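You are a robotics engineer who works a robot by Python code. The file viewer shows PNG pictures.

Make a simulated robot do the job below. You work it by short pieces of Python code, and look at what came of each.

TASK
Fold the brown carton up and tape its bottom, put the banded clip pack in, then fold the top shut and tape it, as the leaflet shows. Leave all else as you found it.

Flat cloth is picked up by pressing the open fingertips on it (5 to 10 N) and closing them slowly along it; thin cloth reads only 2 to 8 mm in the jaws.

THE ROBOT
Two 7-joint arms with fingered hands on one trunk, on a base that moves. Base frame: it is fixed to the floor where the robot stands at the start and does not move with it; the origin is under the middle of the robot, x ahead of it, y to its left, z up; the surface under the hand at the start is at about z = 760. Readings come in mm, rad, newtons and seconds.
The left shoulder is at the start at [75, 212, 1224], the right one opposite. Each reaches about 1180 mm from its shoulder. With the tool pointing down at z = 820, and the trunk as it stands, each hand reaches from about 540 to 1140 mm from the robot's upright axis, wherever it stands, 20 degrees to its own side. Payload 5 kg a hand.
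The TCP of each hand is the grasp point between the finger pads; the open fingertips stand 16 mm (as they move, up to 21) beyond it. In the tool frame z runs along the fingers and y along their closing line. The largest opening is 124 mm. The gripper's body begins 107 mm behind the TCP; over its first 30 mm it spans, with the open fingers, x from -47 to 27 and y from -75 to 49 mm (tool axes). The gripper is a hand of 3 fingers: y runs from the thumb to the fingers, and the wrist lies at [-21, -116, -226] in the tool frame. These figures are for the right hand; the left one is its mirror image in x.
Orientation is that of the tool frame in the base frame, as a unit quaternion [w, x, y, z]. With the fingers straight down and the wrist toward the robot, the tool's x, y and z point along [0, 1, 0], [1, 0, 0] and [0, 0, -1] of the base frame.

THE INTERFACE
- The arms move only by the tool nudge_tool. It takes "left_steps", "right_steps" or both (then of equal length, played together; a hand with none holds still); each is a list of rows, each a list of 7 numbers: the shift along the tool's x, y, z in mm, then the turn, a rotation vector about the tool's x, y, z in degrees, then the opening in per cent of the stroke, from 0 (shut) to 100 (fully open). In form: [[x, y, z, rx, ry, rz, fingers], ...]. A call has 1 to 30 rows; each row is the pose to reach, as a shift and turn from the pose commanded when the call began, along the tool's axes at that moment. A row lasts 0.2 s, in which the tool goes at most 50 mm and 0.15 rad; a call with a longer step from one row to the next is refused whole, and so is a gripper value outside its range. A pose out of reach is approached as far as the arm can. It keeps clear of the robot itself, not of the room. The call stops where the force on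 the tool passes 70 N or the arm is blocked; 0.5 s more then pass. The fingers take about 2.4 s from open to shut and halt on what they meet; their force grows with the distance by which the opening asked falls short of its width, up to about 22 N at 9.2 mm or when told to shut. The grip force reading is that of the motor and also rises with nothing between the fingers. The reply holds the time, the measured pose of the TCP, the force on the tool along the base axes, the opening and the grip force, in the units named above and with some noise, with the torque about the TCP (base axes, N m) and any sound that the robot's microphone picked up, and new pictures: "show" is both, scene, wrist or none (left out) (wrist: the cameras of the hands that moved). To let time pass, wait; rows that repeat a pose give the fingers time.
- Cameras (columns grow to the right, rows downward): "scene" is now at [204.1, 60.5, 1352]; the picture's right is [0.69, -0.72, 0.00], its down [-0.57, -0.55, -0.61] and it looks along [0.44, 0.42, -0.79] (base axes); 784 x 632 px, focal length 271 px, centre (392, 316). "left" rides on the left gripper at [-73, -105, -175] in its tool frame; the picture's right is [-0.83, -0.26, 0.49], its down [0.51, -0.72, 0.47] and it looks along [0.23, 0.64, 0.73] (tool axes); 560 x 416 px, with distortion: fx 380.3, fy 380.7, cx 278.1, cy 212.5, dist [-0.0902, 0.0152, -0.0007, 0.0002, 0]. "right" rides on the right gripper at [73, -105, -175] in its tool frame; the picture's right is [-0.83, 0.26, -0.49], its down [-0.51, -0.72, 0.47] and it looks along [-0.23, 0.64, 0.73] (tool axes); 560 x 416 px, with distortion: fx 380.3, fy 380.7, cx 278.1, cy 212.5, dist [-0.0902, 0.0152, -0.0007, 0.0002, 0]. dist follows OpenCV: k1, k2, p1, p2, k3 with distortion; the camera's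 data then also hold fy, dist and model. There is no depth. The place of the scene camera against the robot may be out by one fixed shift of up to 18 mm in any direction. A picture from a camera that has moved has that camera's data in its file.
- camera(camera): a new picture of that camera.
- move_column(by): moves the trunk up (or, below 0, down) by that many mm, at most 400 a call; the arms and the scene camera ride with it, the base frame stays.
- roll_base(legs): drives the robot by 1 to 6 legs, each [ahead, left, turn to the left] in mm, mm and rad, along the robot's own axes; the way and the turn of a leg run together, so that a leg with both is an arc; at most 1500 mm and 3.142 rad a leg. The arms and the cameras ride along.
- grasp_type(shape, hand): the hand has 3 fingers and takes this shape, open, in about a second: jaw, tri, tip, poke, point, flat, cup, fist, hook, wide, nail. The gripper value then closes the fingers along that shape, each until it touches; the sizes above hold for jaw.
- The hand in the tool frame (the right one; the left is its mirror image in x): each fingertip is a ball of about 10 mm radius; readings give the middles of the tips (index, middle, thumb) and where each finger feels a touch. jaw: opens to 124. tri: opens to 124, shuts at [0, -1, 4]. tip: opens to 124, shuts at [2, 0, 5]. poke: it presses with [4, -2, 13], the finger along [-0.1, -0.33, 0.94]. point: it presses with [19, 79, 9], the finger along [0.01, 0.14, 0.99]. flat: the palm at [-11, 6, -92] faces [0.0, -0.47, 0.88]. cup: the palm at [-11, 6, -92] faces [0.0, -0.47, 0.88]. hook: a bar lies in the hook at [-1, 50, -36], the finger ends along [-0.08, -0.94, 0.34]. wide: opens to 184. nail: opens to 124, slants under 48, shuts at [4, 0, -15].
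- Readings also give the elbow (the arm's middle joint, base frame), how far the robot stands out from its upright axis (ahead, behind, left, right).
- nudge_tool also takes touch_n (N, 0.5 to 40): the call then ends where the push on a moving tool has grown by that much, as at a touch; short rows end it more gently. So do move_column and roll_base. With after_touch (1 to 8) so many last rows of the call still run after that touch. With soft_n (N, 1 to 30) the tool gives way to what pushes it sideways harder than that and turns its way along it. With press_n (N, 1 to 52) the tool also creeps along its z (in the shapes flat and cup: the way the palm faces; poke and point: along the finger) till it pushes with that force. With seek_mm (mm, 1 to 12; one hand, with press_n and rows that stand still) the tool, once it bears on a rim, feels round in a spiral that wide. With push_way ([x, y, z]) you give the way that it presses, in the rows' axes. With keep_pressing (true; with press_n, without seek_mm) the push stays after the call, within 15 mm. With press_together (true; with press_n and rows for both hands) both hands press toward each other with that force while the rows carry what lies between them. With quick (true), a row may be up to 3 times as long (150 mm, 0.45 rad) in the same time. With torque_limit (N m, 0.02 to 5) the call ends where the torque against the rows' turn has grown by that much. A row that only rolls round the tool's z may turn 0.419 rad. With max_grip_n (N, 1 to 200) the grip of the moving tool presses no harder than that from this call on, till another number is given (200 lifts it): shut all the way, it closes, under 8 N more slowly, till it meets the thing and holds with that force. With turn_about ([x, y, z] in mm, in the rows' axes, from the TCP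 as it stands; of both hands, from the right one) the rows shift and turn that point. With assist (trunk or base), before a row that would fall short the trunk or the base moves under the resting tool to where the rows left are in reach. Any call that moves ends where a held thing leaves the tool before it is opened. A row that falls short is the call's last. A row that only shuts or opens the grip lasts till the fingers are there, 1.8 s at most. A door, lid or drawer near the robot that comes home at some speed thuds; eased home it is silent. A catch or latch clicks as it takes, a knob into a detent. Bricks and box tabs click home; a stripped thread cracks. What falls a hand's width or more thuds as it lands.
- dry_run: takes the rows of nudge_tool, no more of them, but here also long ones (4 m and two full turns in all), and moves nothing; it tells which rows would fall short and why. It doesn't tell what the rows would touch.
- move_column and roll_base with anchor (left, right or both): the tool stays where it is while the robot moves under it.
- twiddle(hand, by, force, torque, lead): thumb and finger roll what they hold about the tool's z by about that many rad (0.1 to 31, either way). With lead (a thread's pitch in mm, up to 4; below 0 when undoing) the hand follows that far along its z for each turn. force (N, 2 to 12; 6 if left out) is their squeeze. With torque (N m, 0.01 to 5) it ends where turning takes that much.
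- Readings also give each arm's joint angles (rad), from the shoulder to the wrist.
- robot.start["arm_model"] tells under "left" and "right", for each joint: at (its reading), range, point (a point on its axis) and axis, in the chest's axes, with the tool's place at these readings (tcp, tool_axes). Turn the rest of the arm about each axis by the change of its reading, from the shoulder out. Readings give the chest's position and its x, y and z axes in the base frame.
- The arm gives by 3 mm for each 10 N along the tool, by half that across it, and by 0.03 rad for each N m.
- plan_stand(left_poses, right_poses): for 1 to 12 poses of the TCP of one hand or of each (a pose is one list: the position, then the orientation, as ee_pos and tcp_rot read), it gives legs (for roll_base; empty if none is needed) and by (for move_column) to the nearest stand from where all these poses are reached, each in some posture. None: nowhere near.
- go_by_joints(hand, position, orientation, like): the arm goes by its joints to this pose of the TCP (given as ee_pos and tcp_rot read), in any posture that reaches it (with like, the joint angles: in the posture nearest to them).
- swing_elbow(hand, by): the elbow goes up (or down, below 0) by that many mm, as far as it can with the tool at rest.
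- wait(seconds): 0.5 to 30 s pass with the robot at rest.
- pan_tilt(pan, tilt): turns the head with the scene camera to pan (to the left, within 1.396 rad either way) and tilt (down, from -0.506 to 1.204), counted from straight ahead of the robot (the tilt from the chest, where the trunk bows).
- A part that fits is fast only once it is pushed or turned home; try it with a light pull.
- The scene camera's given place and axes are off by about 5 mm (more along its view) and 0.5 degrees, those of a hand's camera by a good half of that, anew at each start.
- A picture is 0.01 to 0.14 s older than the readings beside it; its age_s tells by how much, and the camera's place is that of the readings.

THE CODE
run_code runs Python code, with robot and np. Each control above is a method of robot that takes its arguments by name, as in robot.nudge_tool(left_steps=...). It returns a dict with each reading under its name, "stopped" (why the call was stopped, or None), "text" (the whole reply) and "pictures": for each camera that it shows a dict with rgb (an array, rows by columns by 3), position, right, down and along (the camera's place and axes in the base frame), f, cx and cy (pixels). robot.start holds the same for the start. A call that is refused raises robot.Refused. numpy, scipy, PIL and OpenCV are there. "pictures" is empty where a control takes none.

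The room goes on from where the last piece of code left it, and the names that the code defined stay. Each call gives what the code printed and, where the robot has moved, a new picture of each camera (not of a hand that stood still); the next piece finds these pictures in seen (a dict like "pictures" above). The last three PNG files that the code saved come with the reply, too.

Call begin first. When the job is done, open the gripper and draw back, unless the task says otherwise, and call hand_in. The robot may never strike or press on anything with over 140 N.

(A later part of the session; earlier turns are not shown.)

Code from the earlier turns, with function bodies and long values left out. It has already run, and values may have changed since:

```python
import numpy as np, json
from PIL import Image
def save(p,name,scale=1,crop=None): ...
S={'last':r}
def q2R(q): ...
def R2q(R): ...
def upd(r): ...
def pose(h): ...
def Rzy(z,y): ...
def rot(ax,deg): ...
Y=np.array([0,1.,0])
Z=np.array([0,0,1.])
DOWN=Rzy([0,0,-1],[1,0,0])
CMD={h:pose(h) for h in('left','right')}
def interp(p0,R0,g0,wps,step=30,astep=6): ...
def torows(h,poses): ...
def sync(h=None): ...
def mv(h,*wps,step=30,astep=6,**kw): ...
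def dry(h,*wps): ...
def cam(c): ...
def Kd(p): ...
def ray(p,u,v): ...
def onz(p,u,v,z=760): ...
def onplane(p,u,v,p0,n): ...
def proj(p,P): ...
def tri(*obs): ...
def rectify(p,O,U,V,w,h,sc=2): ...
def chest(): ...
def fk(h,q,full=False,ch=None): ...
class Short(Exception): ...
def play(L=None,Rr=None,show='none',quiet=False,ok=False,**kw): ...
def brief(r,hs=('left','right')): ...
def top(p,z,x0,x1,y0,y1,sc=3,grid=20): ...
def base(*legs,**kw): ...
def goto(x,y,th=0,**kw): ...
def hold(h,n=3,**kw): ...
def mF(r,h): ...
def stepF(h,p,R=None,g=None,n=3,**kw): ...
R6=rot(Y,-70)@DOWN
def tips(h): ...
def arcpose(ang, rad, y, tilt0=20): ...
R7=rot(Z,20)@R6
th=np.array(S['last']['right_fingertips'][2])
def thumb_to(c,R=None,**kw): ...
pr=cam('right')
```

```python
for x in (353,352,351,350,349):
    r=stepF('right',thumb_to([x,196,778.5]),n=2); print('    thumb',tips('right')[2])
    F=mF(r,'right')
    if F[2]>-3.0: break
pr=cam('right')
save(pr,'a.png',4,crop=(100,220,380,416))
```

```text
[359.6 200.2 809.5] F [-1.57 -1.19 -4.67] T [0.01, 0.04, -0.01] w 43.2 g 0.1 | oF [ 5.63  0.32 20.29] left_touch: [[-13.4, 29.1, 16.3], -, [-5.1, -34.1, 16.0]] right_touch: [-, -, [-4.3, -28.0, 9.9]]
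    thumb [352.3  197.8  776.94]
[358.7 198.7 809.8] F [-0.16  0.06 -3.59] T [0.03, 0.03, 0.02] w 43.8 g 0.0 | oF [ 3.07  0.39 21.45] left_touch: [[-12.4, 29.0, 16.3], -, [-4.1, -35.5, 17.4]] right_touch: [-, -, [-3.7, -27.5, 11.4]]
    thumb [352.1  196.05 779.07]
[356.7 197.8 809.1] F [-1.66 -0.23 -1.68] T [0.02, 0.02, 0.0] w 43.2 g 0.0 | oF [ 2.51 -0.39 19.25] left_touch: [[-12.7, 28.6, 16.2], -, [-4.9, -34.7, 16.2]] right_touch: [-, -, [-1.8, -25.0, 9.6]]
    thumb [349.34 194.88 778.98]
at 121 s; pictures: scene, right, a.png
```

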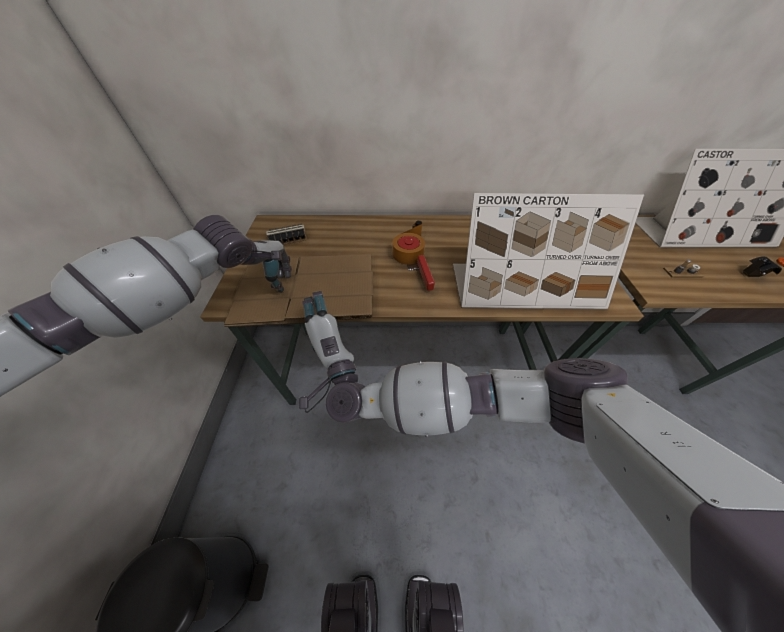

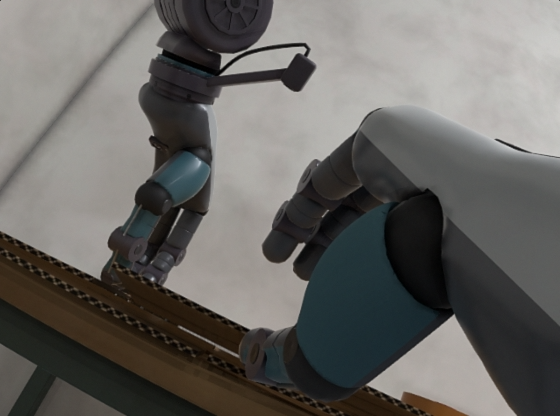

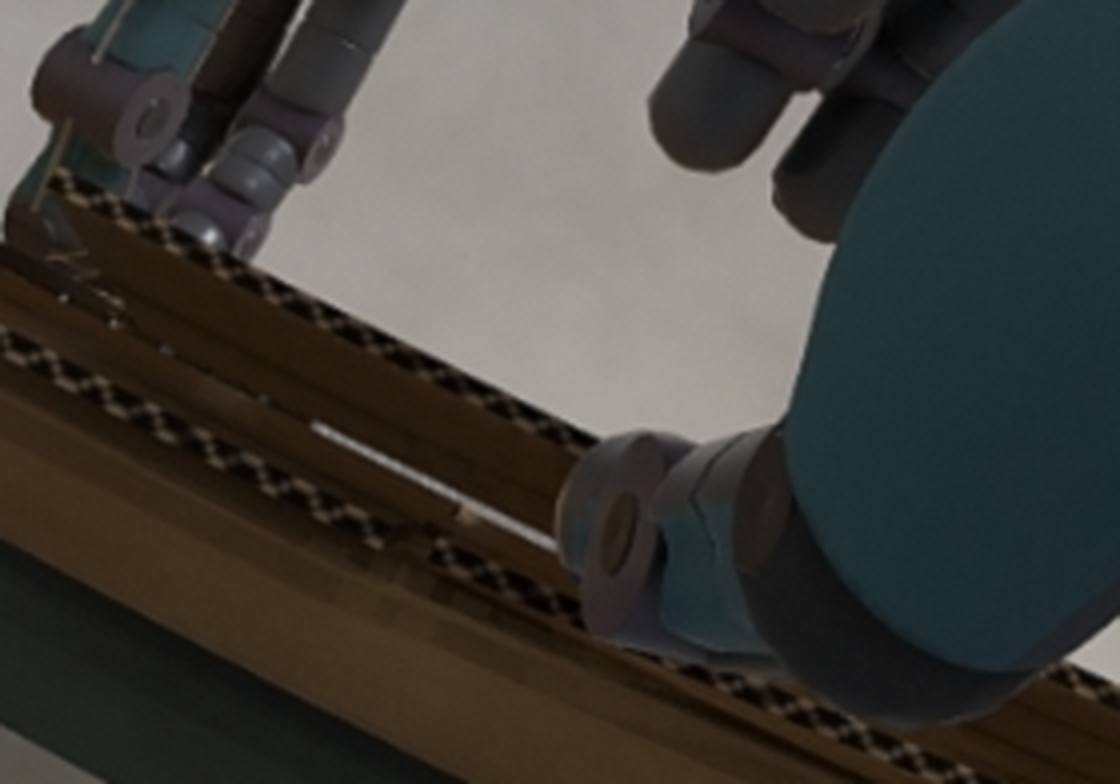

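```python
for x in (353,355,357,360,364,369,375):
    r=stepF('right',thumb_to([x,196,778]),n=2); print('    thumb',tips('right')[2])
    F=mF(r,'right')
    if F[0]<-7: break
pr=cam('right')
save(pr,'a.png',4,crop=(100,220,380,416))
```

```text
[358.7 198.8 809.4] F [-4.05 -0.75 -1.28] T [-0.02, 0.12, -0.02] w 43.2 g 0.0 | oF [ 1.45  0.48 18.78] left_touch: [[-14.1, 30.7, 16.3], -, [-5.5, -33.9, 16.0]] right_touch: [-, -, [-2.0, -26.4, 9.1]]
    thumb [351.71 196.33 778.03]
[359.8 198.3 808.6] F [-5.83 -0.74 -1.25] T [-0.03, 0.17, 0.01] w 43.6 g 0.0 | oF [ 2.28  1.   19.07] left_touch: [[-14.5, 30.0, 16.8], -, [-5.2, -34.5, 16.8]] right_touch: [-, -, [-2.1, -26.8, 9.4]]
    thumb [352.06 195.41 775.93]
[361.9 198.5 808.8] F [-6.39 -1.07 -1.48] T [-0.03, 0.19, 0.01] w 45.0 g 0.0 | oF [ 2.16  1.25 19.38] left_touch: [[-14.2, 30.1, 16.2], -, [-5.4, -32.8, 16.2]] right_touch: [-, -, [-2.7, -26.6, 7.5]]
    thumb [353.66 196.64 777.02]
[365.2 198.2 808.6] F [-6.96 -2.25 -1.56] T [-0.04, 0.2, -0.06] w 43.7 g 0.0 | oF [ 3.65  1.44 18.74] left_touch: [[-14.6, 29.9, 15.9], -, [-6.0, -33.7, 16.9]] right_touch: [-, -, [-1.9, -25.3, 7.2]]
    thumb [357.09 194.9  776.42]
[370.5 200.  808.7] F [-1.84 -0.94 -3.06] T [0.02, 0.01, 0.0] w 41.6 g 0.0 | oF [ 3.7   1.51 21.24] left_touch: [[-12.4, 29.1, 16.1], -, [-4.8, -32.9, 16.1]] right_touch: [-, -, [-0.2, -23.5, 2.7]]
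    thumb [364.11 197.5  777.34]
[376.3 200.1 807.8] F [-2.32  0.04 -3.33] T [0.0, 0.0, 0.01] w 43.2 g 0.0 | oF [ 4.17  0.9  20.9 ] left_touch: [[-13.2, 29.5, 16.6], -, [-5.1, -33.4, 15.7]] right_touch: [-, -, [0.0, -23.8, 2.3]]
    thumb [368.66 197.71 775.8 ]
[382.  199.9 810.2] F [-3.13 -0.5  -3.44] T [0.02, 0.09, 0.03] w 43.0 g 0.0 | oF [ 4.26  1.37 21.22] left_touch: [[-13.9, 29.3, 16.0], -, [-5.1, -33.0, 15.9]] right_touch: [-, -, [-0.9, -24.1, 2.9]]
    thumb [374.36 197.51 778.2 ]
at 127 s; pictures: scene, right, a.png
```

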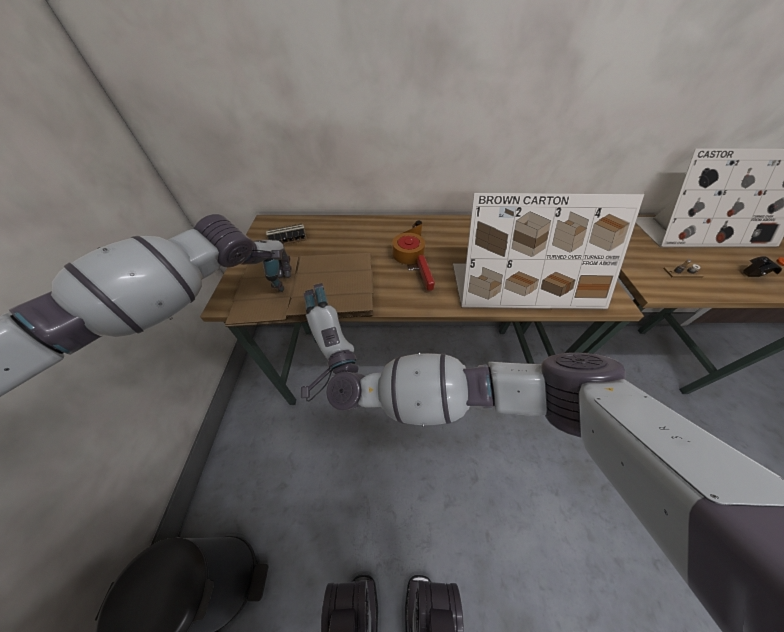

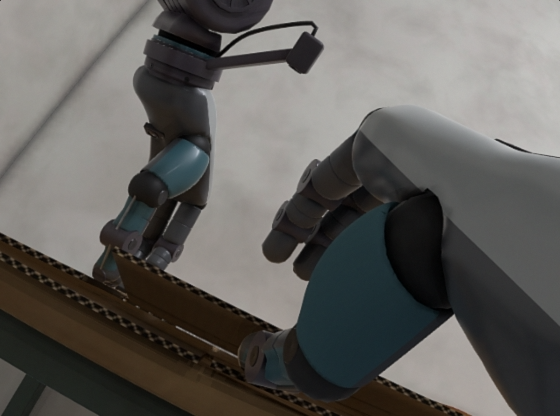

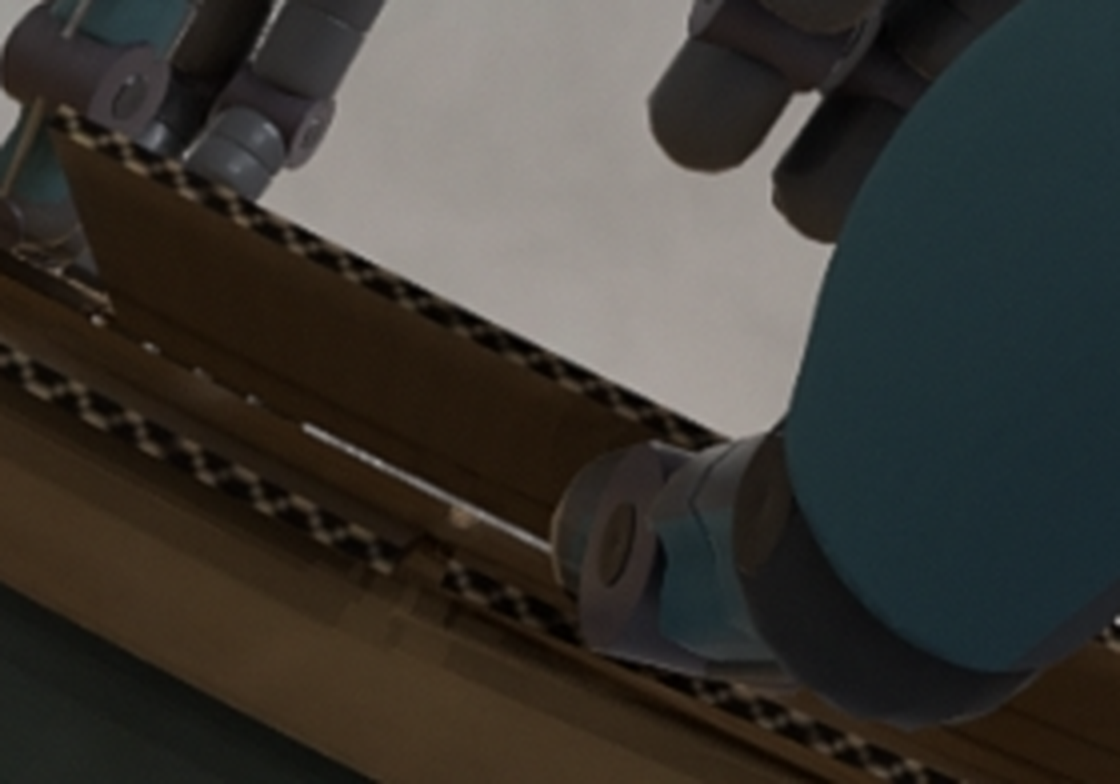

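```python
r=stepF('right',thumb_to([379,185,780]),n=1)
r=stepF('right',thumb_to([383,170,780]),n=2); print(tips('right'))
c=np.array([383,170,780.])
seq=[]
for g in (30,25,20,15,10,5,3):
    t=np.array([-0.5,-(11+g*0.617),3.5]); seq.append((c-R7@t,R7,g))
seq+= [(seq[-1][0],R7,0)]*4
r=play(Rr=seq,max_grip_n=15); print(tips('right'))
r=stepF('left',[492,330,800]); r=stepF('left',[492,335,850])
pr=cam('right'); brief(r)
```

```text
[385.5 190.8 810.9] F [-0.5  1.1 -4.3] T [0.04, -0.03, 0.02] w 42.9 g 0.0 | oF [ 4.  0. 21.] left_touch: [[-14.8, 29.1, 15.7], -, [-5.5, -32.8, 16.0]] right_touch: [-, -, [-0.3, -24.1, 3.4]]
[388.7 174.9 811.5] F [-1.35  2.07 -4.51] T [0.06, 0.05, -0.01] w 44.2 g 0.1 | oF [ 3.06 -0.05 20.72] left_touch: [[-13.3, 28.9, 16.2], -, [-5.1, -33.6, 16.4]] right_touch: [-, -, [-0.3, -24.0, 2.5]]
[[401.21 187.41 839.61]
 [408.72 166.42 840.07]
 [381.68 172.12 780.62]]
t 132.7 stopped: None
  right p [382.4, 169.9, 792.6] z [ 0.89  0.32 -0.34] y [0.32 0.12 0.94] F [-3.4, -1.1, -0.3] T [0.05, 0.01, 0.02] w 10.3 g 15.2 el [79.5, -342.4, 920.6]
   | left_mean force: [2.99, -0.17, 18.77]
   | left_still pressing with: 20
   | left_touch: [[-13.2, 29.1, 16.5], -, [-5.4, -34.5, 16.3]]
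   | right_mean force: [-2.88, -0.94, 0.13]
   | right_touch: [[8.7, 1.8, 4.2], [-15.1, 0.0, 3.1], [0.8, -1.6, 1.4]]
[[385.21 181.26 801.29]
 [392.57 157.97 800.02]
 [380.82 169.93 782.82]]
[491.6 329.6 789.1] F [2.69 1.32 8.5 ] T [-0.04, 0.02, 0.02] w 40.7 g 0.1 | oF [-3.41 -2.37 -0.03] left_touch: [[-12.1, 31.2, 16.3], -, [-2.8, -36.5, 16.4]] right_touch: [[9.5, 2.1, 5.2], [-15.2, 0.9, 2.9], [0.2, -1.9, 1.1]]
t 135.5 stopped: None
  left p [490.8, 334.5, 832.9] z [ 0.   -0.01 -1.  ] y [ 1.  0. -0.] F [0.0, 0.4, -0.3] T [0.01, 0.02, -0.01] w 37.8 g 0.1 el [-3.1, 585.5, 1065.2]
   | left_mean force: [0.05, 0.11, -0.34]
   | right_mean force: [0.13, 0.13, 0.05]
   | right_touch: [[8.6, 3.2, 4.0], [-14.5, 1.8, 3.5], [0.0, -2.2, -0.2]]
Traceback (most recent call last):
  File "code25", line 10, in <module>
    r=stepF('left',[492,330,800]); r=stepF('left',[492,335,850])
                                     ~~~~~^^^^^^^^^^^^^^^^^^^^^^
  File "code15", line 7, in stepF
    r=play(**{('L' if h=='left' else 'Rr'):s},quiet=True,**kw)
  File "code7", line 24, in play
    if (bad or r['stopped']) and not ok and 'touch_n' not in kw: raise Short(str(r['stopped']))
                                                                 ^^^^^^^^^^^^^^^^^^^^^^^^^^^^^^
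Short: None
at 136 s; pictures: scene, right, left
```

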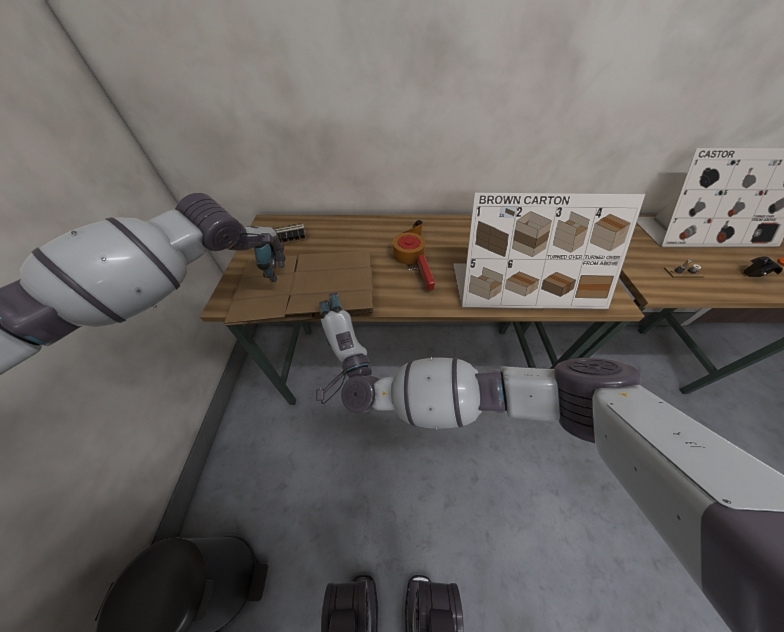

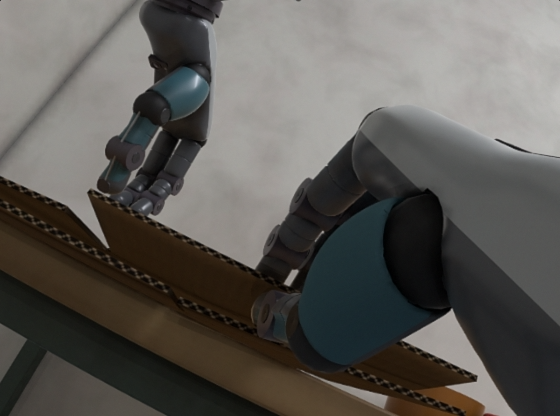

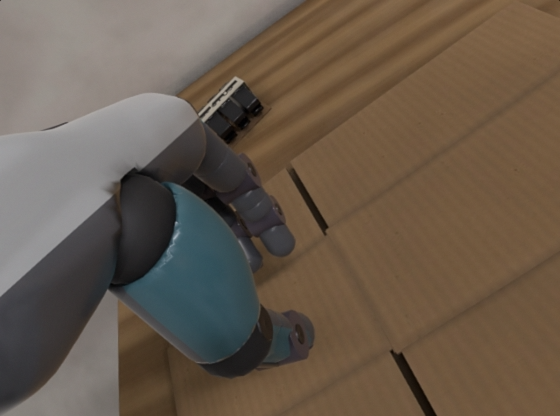

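```python
sync('left')
R8=rot(Z,-20)@rot(Y,-65)@DOWN
r=mv('left',([450,350,900],DOWN),([300,350,900],rot(Z,-10)@rot(Y,-40)@DOWN,70),([260,320,800],R8),([265,300,735],R8),show='wrist')
hold('left',3); print(tips('left'),S['last']['left_fingertips'],S['last']['stands out'])
pl=cam('left'); pr=cam('right')
Image.fromarray(np.vstack([rectify(pl,[358,480,840],-Y,-Z,440,110,3),rectify(pr,[358,480,840],-Y,-Z,440,110,3)])).save('b.png')
```

```text
t 139.6 stopped: None
  left p [263.2, 301.7, 734.4] z [ 0.85 -0.31 -0.42] y [ 0.4  -0.14  0.91] F [0.8, -0.6, -0.5] T [0.0, 0.0, 0.0] w 87.3 g 0.2 el [-211.2, 636.5, 1010.1]
   | right_touch: [[9.6, 3.0, 3.8], [-14.4, 2.3, 4.8], [0.5, -2.3, -0.2]]
[[285.38 284.09 780.27]
 [294.57 307.46 780.47]
 [244.88 307.65 683.7 ]] [[-9.0, 53.1, 4.9], [16.1, 53.6, 5.4], [-0.5, -53.9, 4.3]] [745.0, 263.0, 728.0, 419.0]
at 140 s; pictures: scene, left, b.png
```

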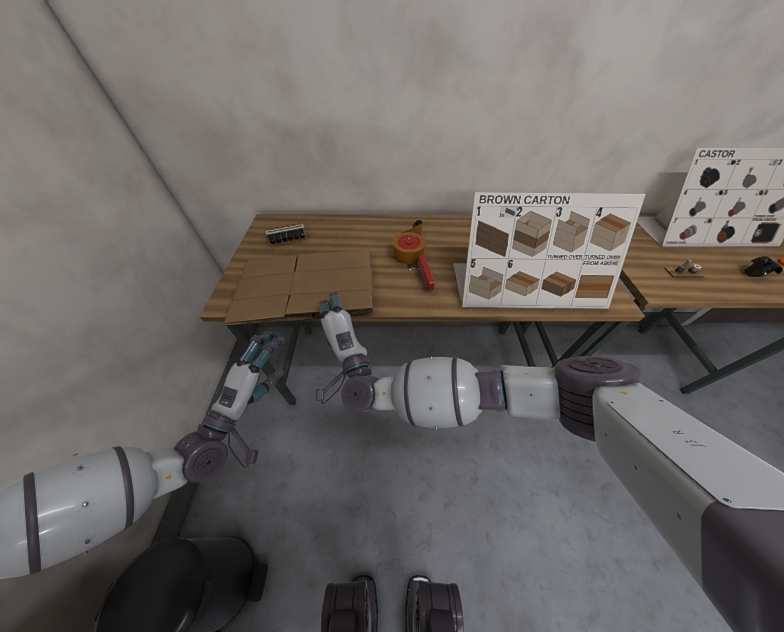

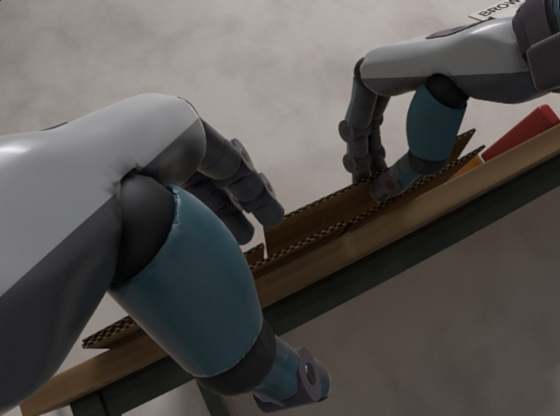

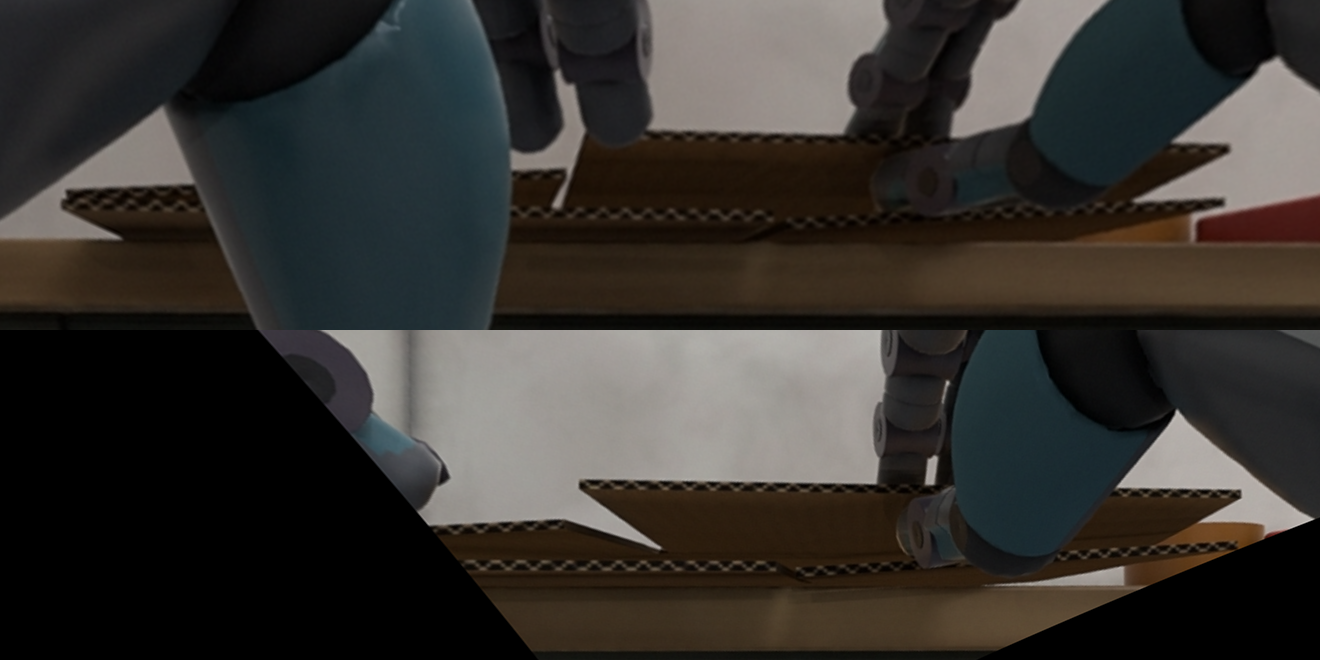

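```python
R9=rot(Z,-15)@rot(Y,-78)@DOWN
fm=np.array([3.1,71,5.0])
def fing_to(c,R=R9): return np.array(c)-R@fm
dry('left',(fing_to([320,262,782]),R9),(fing_to([430,290,776]),R9))
r=mv('left',(fing_to([320,258,782]),R9,100),quiet=True); hold('left',4); print(tips('left'))
for c in ([345,256,782],[355,256,781],[365,256,779],[373,256,776]):
    r=stepF('left',fing_to(c),n=2)
    if np.linalg.norm(mF(r,'left'))>8: break
print(tips('left'))
pl=cam('left'); pr=cam('right')
```

```text
every row is in reach
left fingertips at the last pose, as now bent (base frame): [[425.0, 277.0, 760.0], [431.0, 301.0, 760.0], [404.0, 292.0, 656.0]]
[[317.07 245.65 779.76]
 [324.55 269.62 782.39]
 [288.68 262.96 643.04]]
[325.1 256.3 713. ] F [ 0.64 -0.25 -0.69] T [0.04, -0.01, -0.01] w 117.8 g 0.0 | oF [-0.06  0.26 -0.02] right_touch: [[9.1, 3.5, 3.9], [-15.4, 2.1, 5.4], [0.9, -1.9, 0.4]]
[335.1 256.4 713.7] F [-0.19 -0.35 -0.32] T [-0.03, -0.03, 0.0] w 117.8 g 0.1 | oF [ 0.01  0.49 -0.34] right_touch: [[8.9, 3.1, 4.5], [-15.6, 2.0, 5.5], [0.5, -1.9, -0.3]]
[345.1 256.5 712.1] F [-1.2   0.39 -1.38] T [-0.07, -0.06, 0.03] w 117.8 g 0.0 | oF [ 1.02 -0.14  0.69] left_touch: [[-6.7, 62.0, 9.9], [17.2, 84.3, -2.3], -] right_touch: [[9.4, 4.0, 5.1], [-15.6, 2.0, 5.4], [1.5, -0.7, 0.3]]
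[353.3 256.  708.4] F [-1.01  0.38 -0.82] T [0.0, -0.1, 0.05] w 117.8 g 0.0 | oF [1.39 0.4  0.2 ] left_touch: [-, [17.2, 86.1, -3.9], -] right_touch: [[8.8, 4.3, 5.4], [-14.9, 1.6, 6.1], [0.5, -2.3, -0.4]]
[[369.16 242.28 774.6 ]
 [376.37 265.7  777.86]
 [341.11 259.29 638.09]]
at 146 s; pictures: scene, left
```

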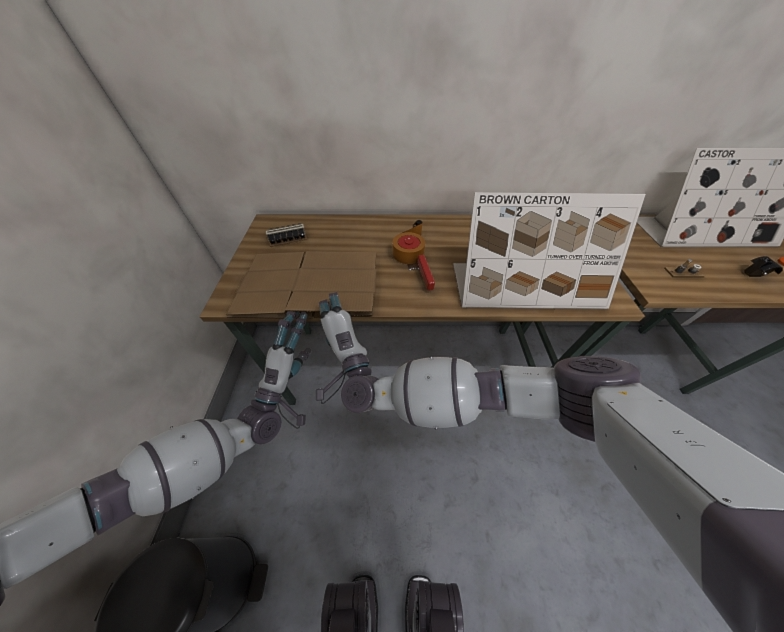

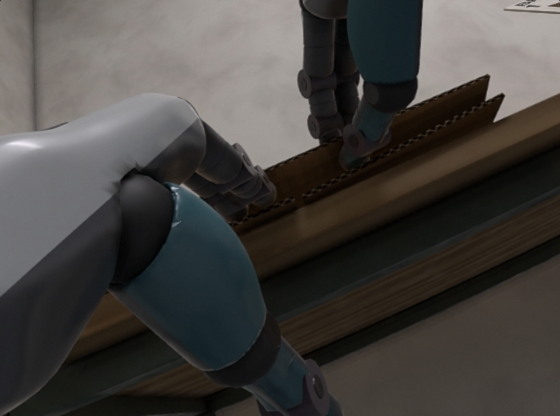

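```python
pr=cam('right'); ps=cam('scene')
save(pr,'a.png',3,crop=(0,100,400,416))
Image.fromarray(top(ps,772,300,700,0,540,2)).save('b.png')
```

```text
at 146 s; pictures: a.png, b.png
```

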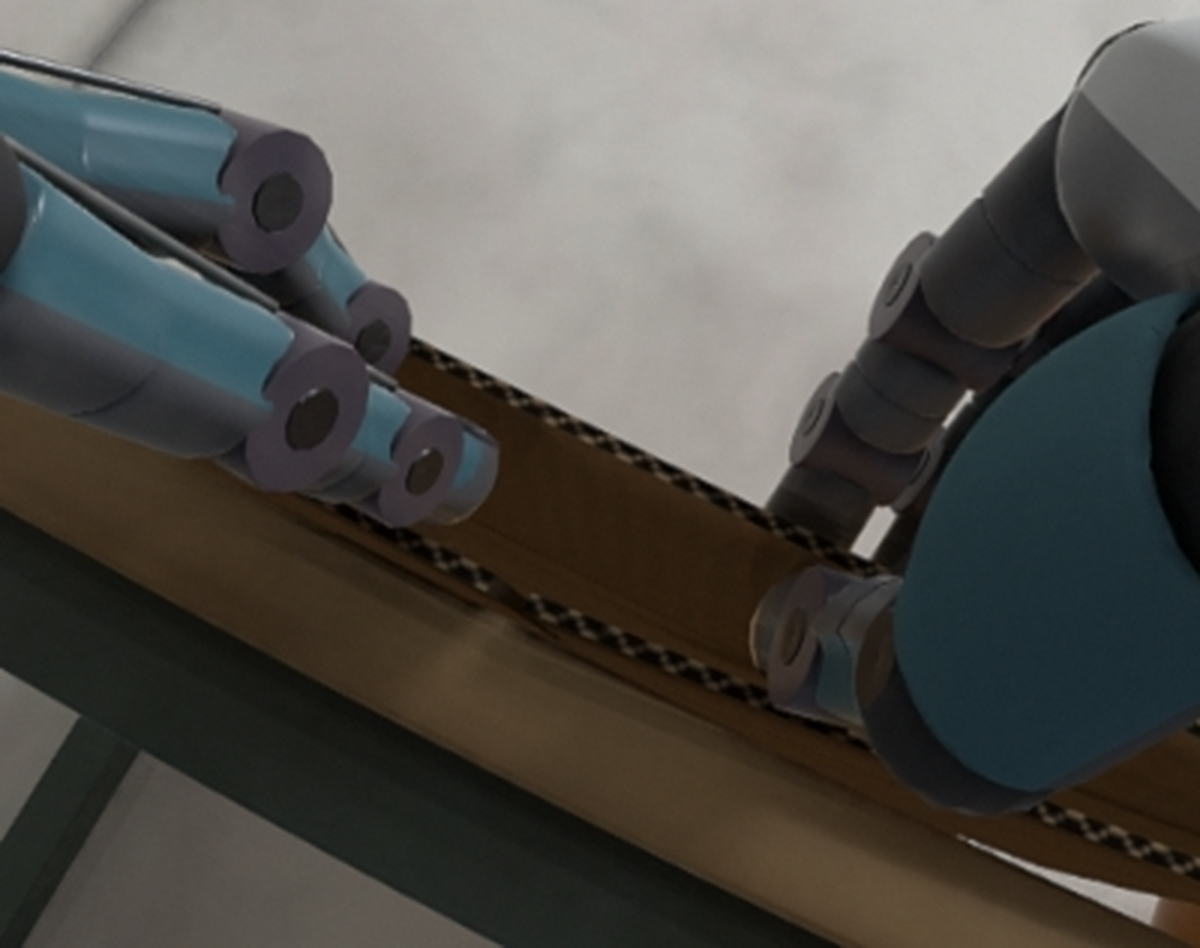

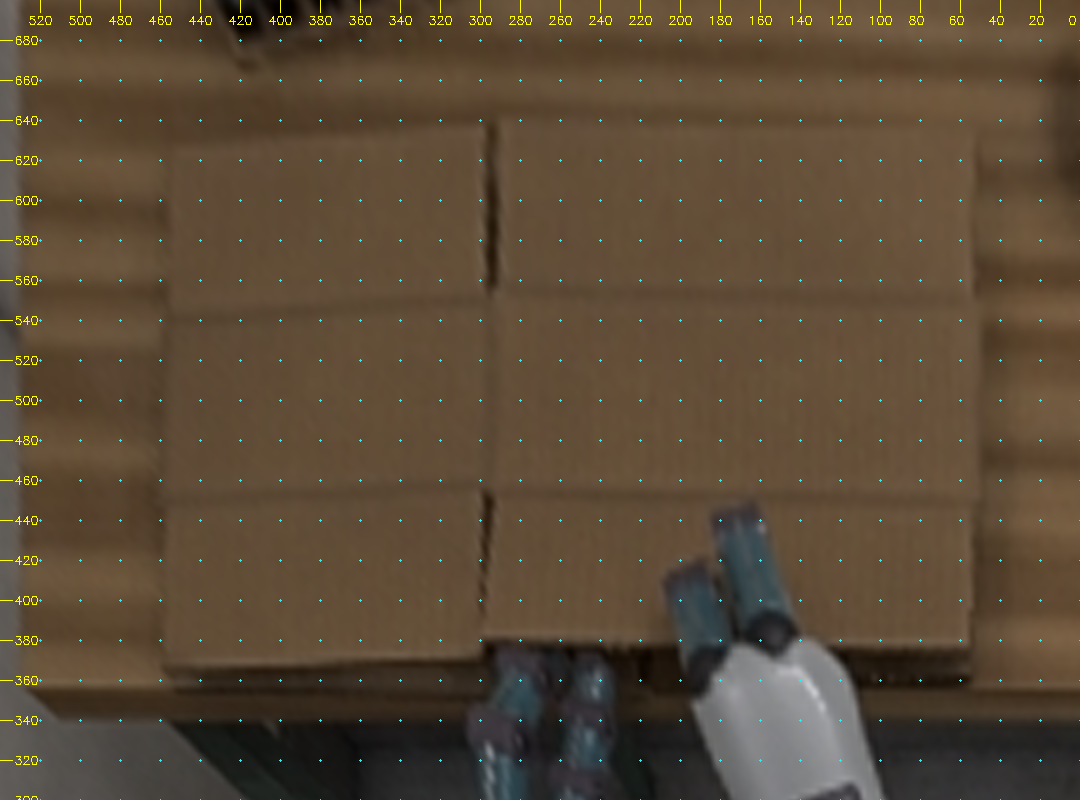

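```python
r=stepF('left',fing_to([375,256,772]),n=2)
r=stepF('left',fing_to([376,256,768]),n=2)
pR=CMD['right'][0].copy()
r=stepF('right',pR+[0,0,6],n=2)
r=stepF('right',pR+[1,1,12],n=2)
print(tips('left'))
pr=cam('right'); save(pr,'a.png',3,crop=(0,100,400,416))
```

```text
[356.6 257.2 704. ] F [-1.52 -0.19  0.23] T [-0.03, -0.14, 0.03] w 116.7 g 0.0 | oF [ 1.5   0.08 -0.09] left_touch: [-, [18.5, 87.9, -5.5], -] right_touch: [[8.9, 3.1, 4.5], [-15.1, 1.4, 3.0], [1.0, -2.7, 0.4]]
[358.3 257.5 702.1] F [-1.34 -0.31  2.38] T [-0.02, -0.18, -0.01] w 118.9 g 0.0 | oF [1.1  0.77 0.24] left_touch: [[-8.1, 63.7, 3.1], [16.5, 64.3, 6.9], -] right_touch: [[8.4, 3.4, 4.8], [-15.5, 2.9, 4.9], [0.1, -1.8, 0.2]]
[384.6 171.3 799.6] F [ 0.79  2.54 -0.89] T [0.04, -0.07, -0.1] w 7.1 g 15.3 | oF [-0.9  -0.66  4.08] left_touch: [[-9.7, 62.1, 3.2], [14.7, 63.6, 5.8], -] right_touch: [[8.9, 2.9, 4.7], [-15.3, 2.0, 6.0], [1.2, -2.4, 0.5]]
[385.6 171.  803.8] F [-0.1   0.95 -1.35] T [0.02, -0.04, -0.05] w 7.1 g 14.4 | oF [-0.76 -0.79  4.23] left_touch: [[-9.6, 63.3, 2.7], [14.6, 63.8, 7.2], -] right_touch: [[9.3, 4.0, 4.7], [-15.4, 2.9, 4.6], [1.1, -2.3, 1.3]]
[[374.23 243.68 772.31]
 [381.37 265.98 772.61]
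 [346.21 261.02 632.26]]
at 150 s; pictures: scene, right, left, a.png
```

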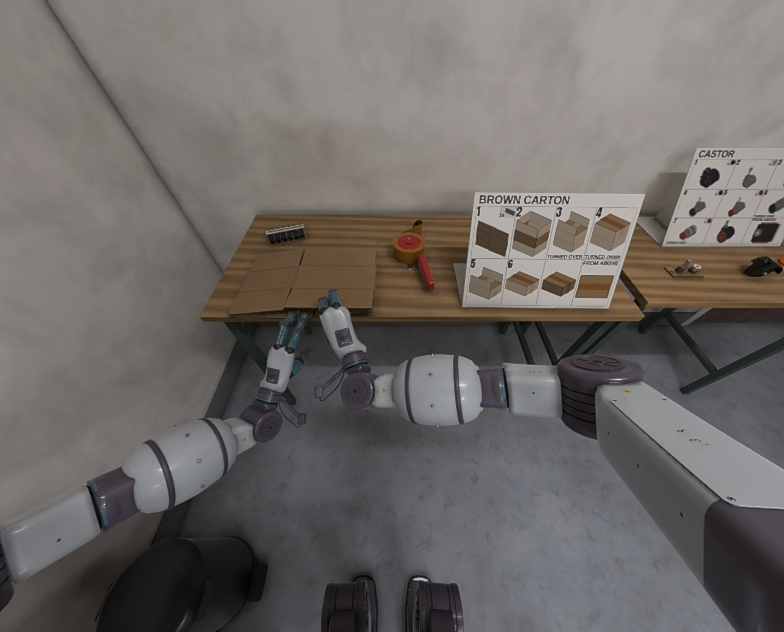

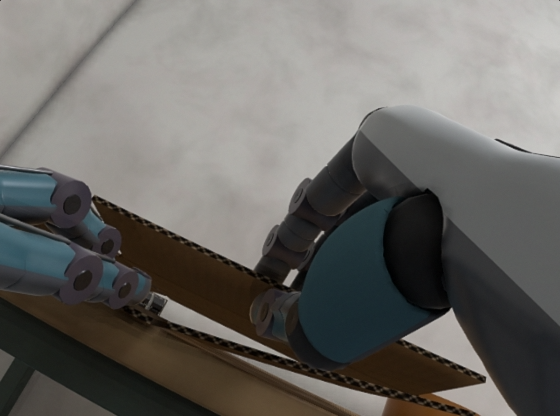

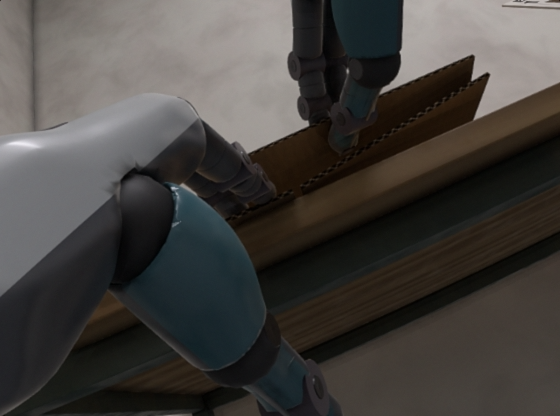

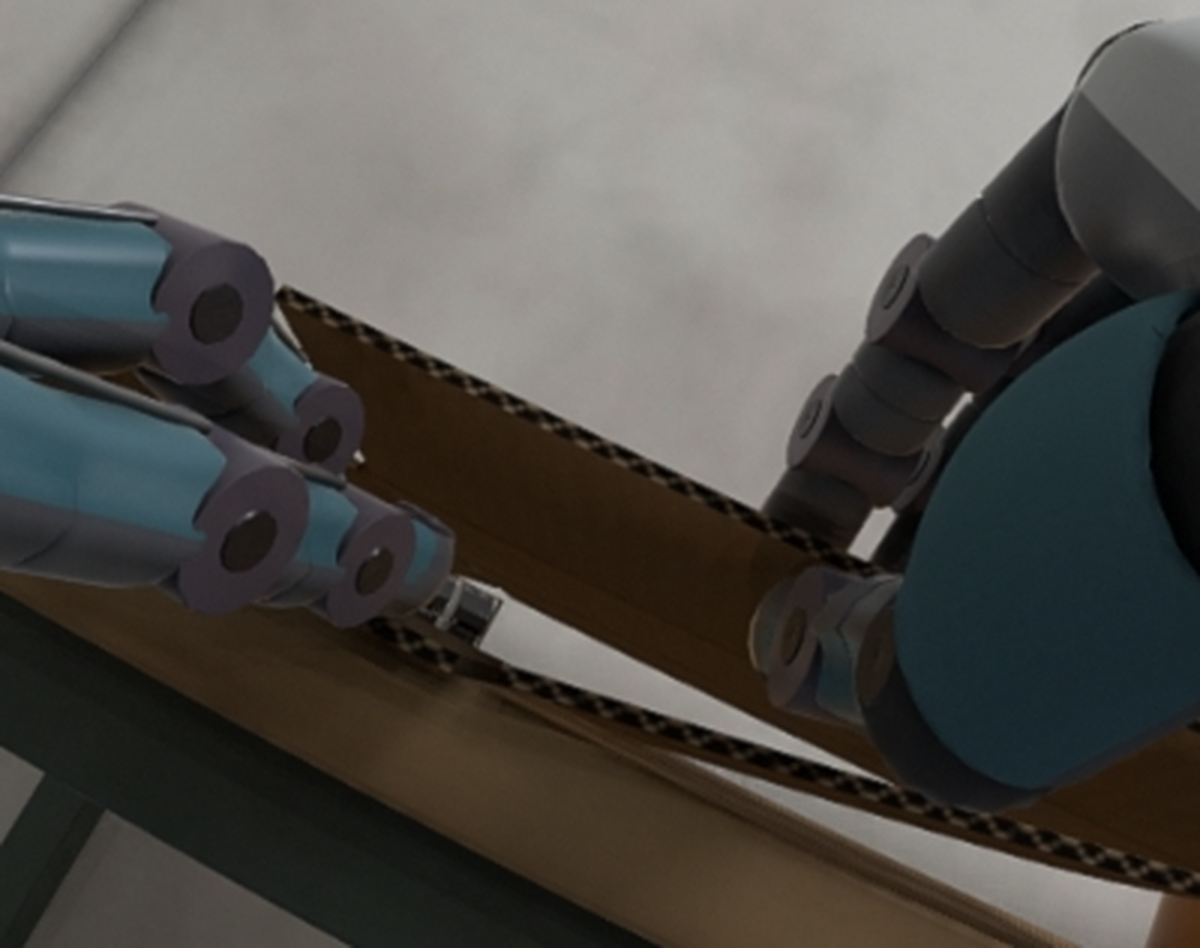

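```python
def arc(th,th0=6): 
    a,b=np.radians(th),np.radians(th0); return np.array([0,160*(np.cos(b)-np.cos(a)),160*(np.sin(a)-np.sin(b))])
pA=pR+[1,1,12]
r=stepF('left',fing_to([377,256,765]),n=2)
for t in (9,12,15):
    r=stepF('right',pA+arc(t),n=2,max_grip_n=200)
for x in (383,390,398):
    r=stepF('left',fing_to([x,257,765]),n=2)
print(tips('left'))
pr=cam('right'); save(pr,'a.png',3,crop=(0,100,400,416))
```

```text
[357.8 255.7 701.4] F [-1.28 -0.73  6.88] T [0.05, -0.2, 0.02] w 119.0 g 0.1 | oF [-0.1   1.97 -1.29] left_touch: [[-7.3, 64.5, 3.0], [16.2, 65.6, 7.9], -] right_touch: [[8.1, 2.9, 4.4], [-15.0, 2.0, 5.5], [0.6, -1.9, 1.4]]
[385.6 173.5 811.9] F [ 1.38  1.11 -1.46] T [0.01, -0.05, -0.04] w 7.1 g 21.8 | oF [-1.87 -0.3   7.7 ] left_touch: [[-9.3, 63.0, 3.6], [16.5, 63.3, 7.2], -] right_touch: [[8.7, 3.3, 5.5], [-14.5, 2.0, 5.2], [2.1, -1.1, 1.4]]
[386.  174.5 819.7] F [ 1.53  0.9  -1.52] T [0.02, -0.04, -0.07] w 6.8 g 22.1 | oF [-1.73  0.2   8.37] left_touch: [[-8.7, 63.8, 3.0], [16.4, 64.5, 7.2], -] right_touch: [[8.4, 3.2, 4.9], [-14.3, 1.7, 5.0], [1.3, -1.6, 0.6]]
[386.8 175.9 828.4] F [ 1.47  1.16 -1.92] T [0.0, -0.07, -0.03] w 6.8 g 22.2 | oF [-1.61 -0.05  8.77] left_touch: [[-9.1, 63.4, 3.0], [15.3, 64.5, 5.9], -] right_touch: [[8.0, 3.0, 5.5], [-14.6, 1.6, 4.7], [1.5, -1.7, 0.9]]
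[362.2 256.7 702.8] F [-5.83 -0.77  8.85] T [0.07, -0.45, -0.04] w 118.1 g 0.1 | oF [ 2.47  0.87 -2.21] left_touch: [[-9.1, 61.9, 1.9], [15.4, 64.3, 6.1], -] right_touch: [[8.2, 2.6, 4.5], [-14.2, 0.5, 3.6], [1.0, -2.5, 0.6]]
[368.2 257.5 703.7] F [-6.23  0.12  9.53] T [-0.01, -0.47, -0.1] w 118.7 g 0.2 | oF [ 2.52  0.05 -1.73] left_touch: [[-9.2, 62.1, -0.5], [15.8, 63.9, 6.7], -] right_touch: [[7.7, 2.8, 5.2], [-14.0, 1.2, 3.7], [1.5, -2.4, 0.4]]
[376.3 256.1 702.7] F [-5.96 -0.29  9.9 ] T [-0.06, -0.42, -0.07] w 118.7 g 0.1 | oF [ 3.3   0.64 -1.51] left_touch: [[-8.0, 61.3, -6.3], [16.0, 61.7, 5.5], -] right_touch: [[7.9, 2.7, 5.3], [-14.2, 0.8, 3.5], [1.0, -1.9, 0.1]]
[[391.31 243.06 772.52]
 [398.22 266.57 771.55]
 [365.09 259.69 632.15]]
at 155 s; pictures: scene, right, left, a.png
```

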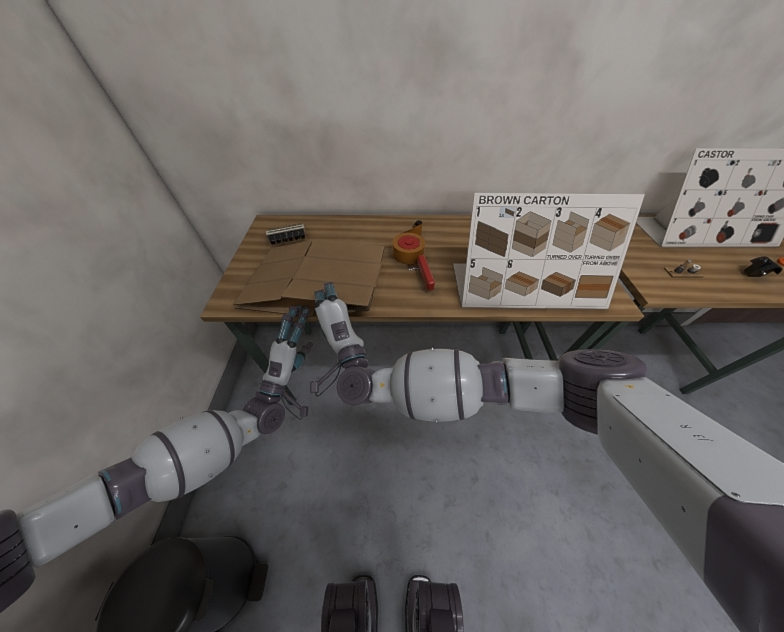

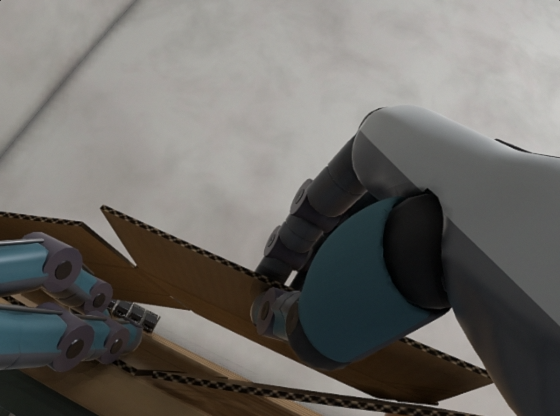

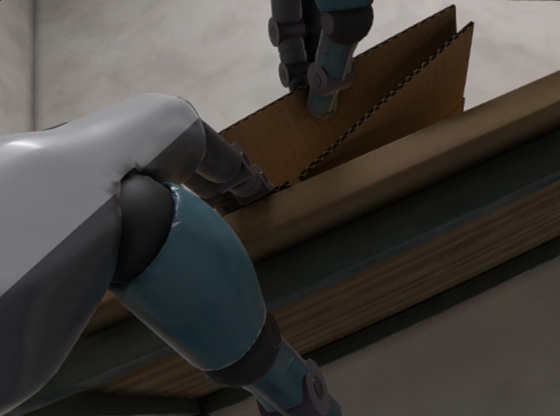

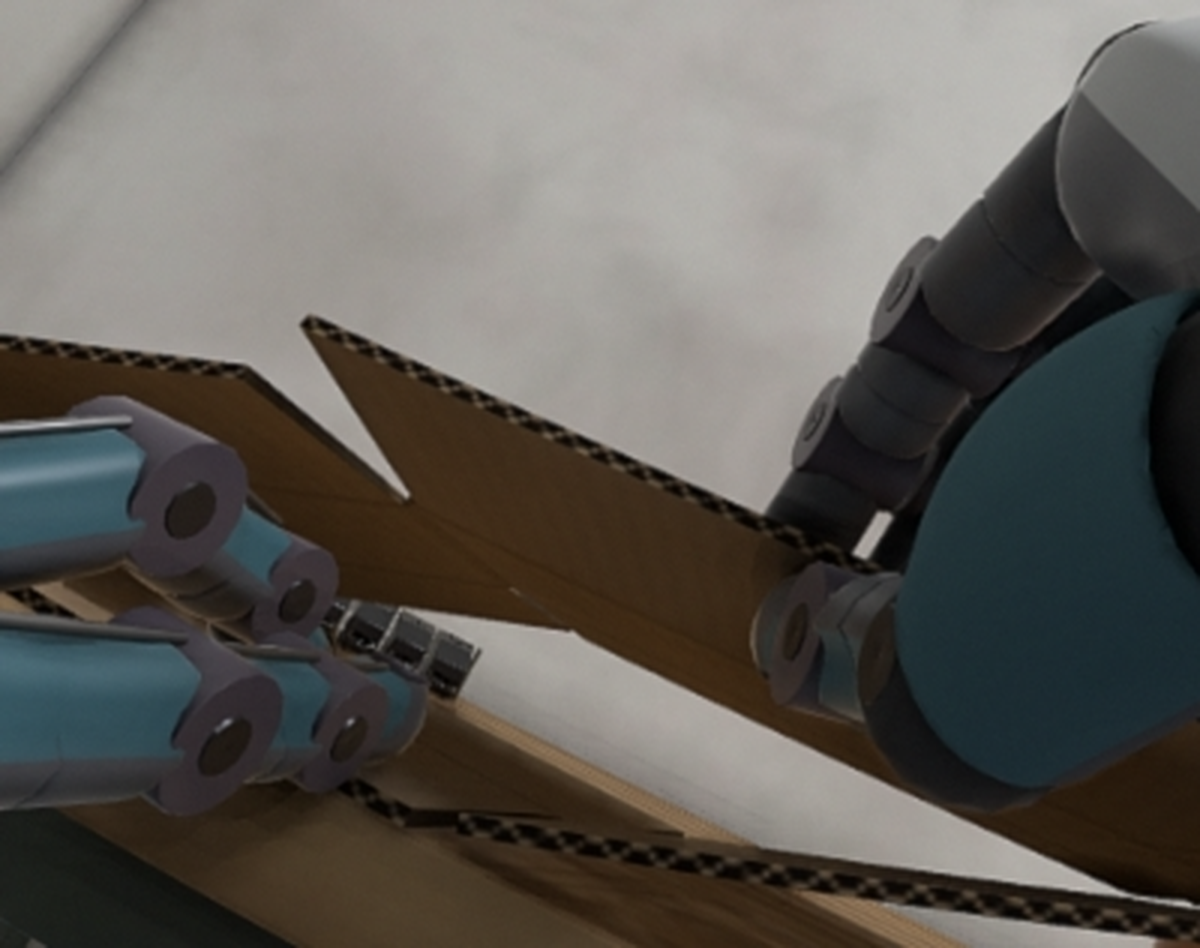

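```python
r=stepF('left',fing_to([394,257,765]),n=1)
pA=pA+[13,-2,0]
r=stepF('right',pA+arc(15),n=2)
for t in (20,25,31,38):
    r=stepF('right',pA+arc(t),n=2)
    if np.linalg.norm(mF(r,'right'))>7: break
print(tips('left'))
pr=cam('right'); ps=cam('scene'); save(ps,'a.png',4,crop=(190,190,450,390))
```

```text
[376.2 258.  701.8] F [ 0.  -1.3  8.6] T [0.01, -0.09, -0.02] w 116.8 g 0.0 | oF [ 1.8  0.1 -0.9] left_touch: [[-9.5, 61.1, -5.1], [15.9, 63.5, 5.7], -] right_touch: [[7.8, 3.0, 5.0], [-14.7, 1.3, 4.4], [0.8, -1.8, 1.1]]
[396.2 174.8 827.9] F [-4.37  0.43 -1.32] T [0.05, -0.06, -0.01] w 6.7 g 22.4 | oF [ 2.37 -0.43  8.46] left_touch: [[-8.7, 62.0, -2.3], [16.1, 63.9, 6.7], -] right_touch: [[8.3, 3.8, 4.3], [-14.7, 0.7, 4.6], [0.9, -2.0, 0.4]]
[396.5 178.3 841.5] F [-1.9   2.16 -2.05] T [0.07, -0.02, -0.03] w 6.7 g 22.0 | oF [ 2.   -0.76 10.95] left_touch: [[-8.6, 61.7, 4.3], [15.4, 62.6, 7.6], -] right_touch: [[8.6, 2.9, 3.9], [-13.2, 1.8, 4.1], [1.1, -1.8, 1.0]]
[397.7 184.1 854.2] F [-0.97  1.27 -2.27] T [0.05, -0.03, -0.01] w 6.7 g 21.5 | oF [ 1.47 -0.61 12.59] left_touch: [[-8.5, 62.1, 4.2], [15.4, 63.6, 7.0], -] right_touch: [[7.9, 3.1, 4.2], [-14.3, 0.7, 4.5], [1.7, -2.5, 1.1]]
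[398.8 191.7 869. ] F [ 1.31  0.73 -2.32] T [0.08, -0.03, -0.03] w 6.5 g 22.1 | oF [-0.12 -0.4  12.29] left_touch: [[-9.4, 60.9, 0.1], -, -] right_touch: [[8.1, 2.4, 4.7], [-14.5, 0.9, 3.8], [0.8, -2.1, 0.9]]
[397.5 202.6 884.6] F [ 1.74  0.41 -2.36] T [0.05, -0.02, -0.07] w 6.5 g 21.5 | oF [ 1.16 -0.44 11.76] left_touch: [[-8.0, 62.0, 3.8], [16.0, 63.0, 7.1], -] right_touch: [[7.6, 3.1, 3.9], [-13.4, 0.7, 5.1], [0.7, -2.1, 0.8]]
[[391.01 244.52 771.8 ]
 [398.34 266.78 773.79]
 [364.04 259.68 633.91]]
at 161 s; pictures: scene, right, a.png
```

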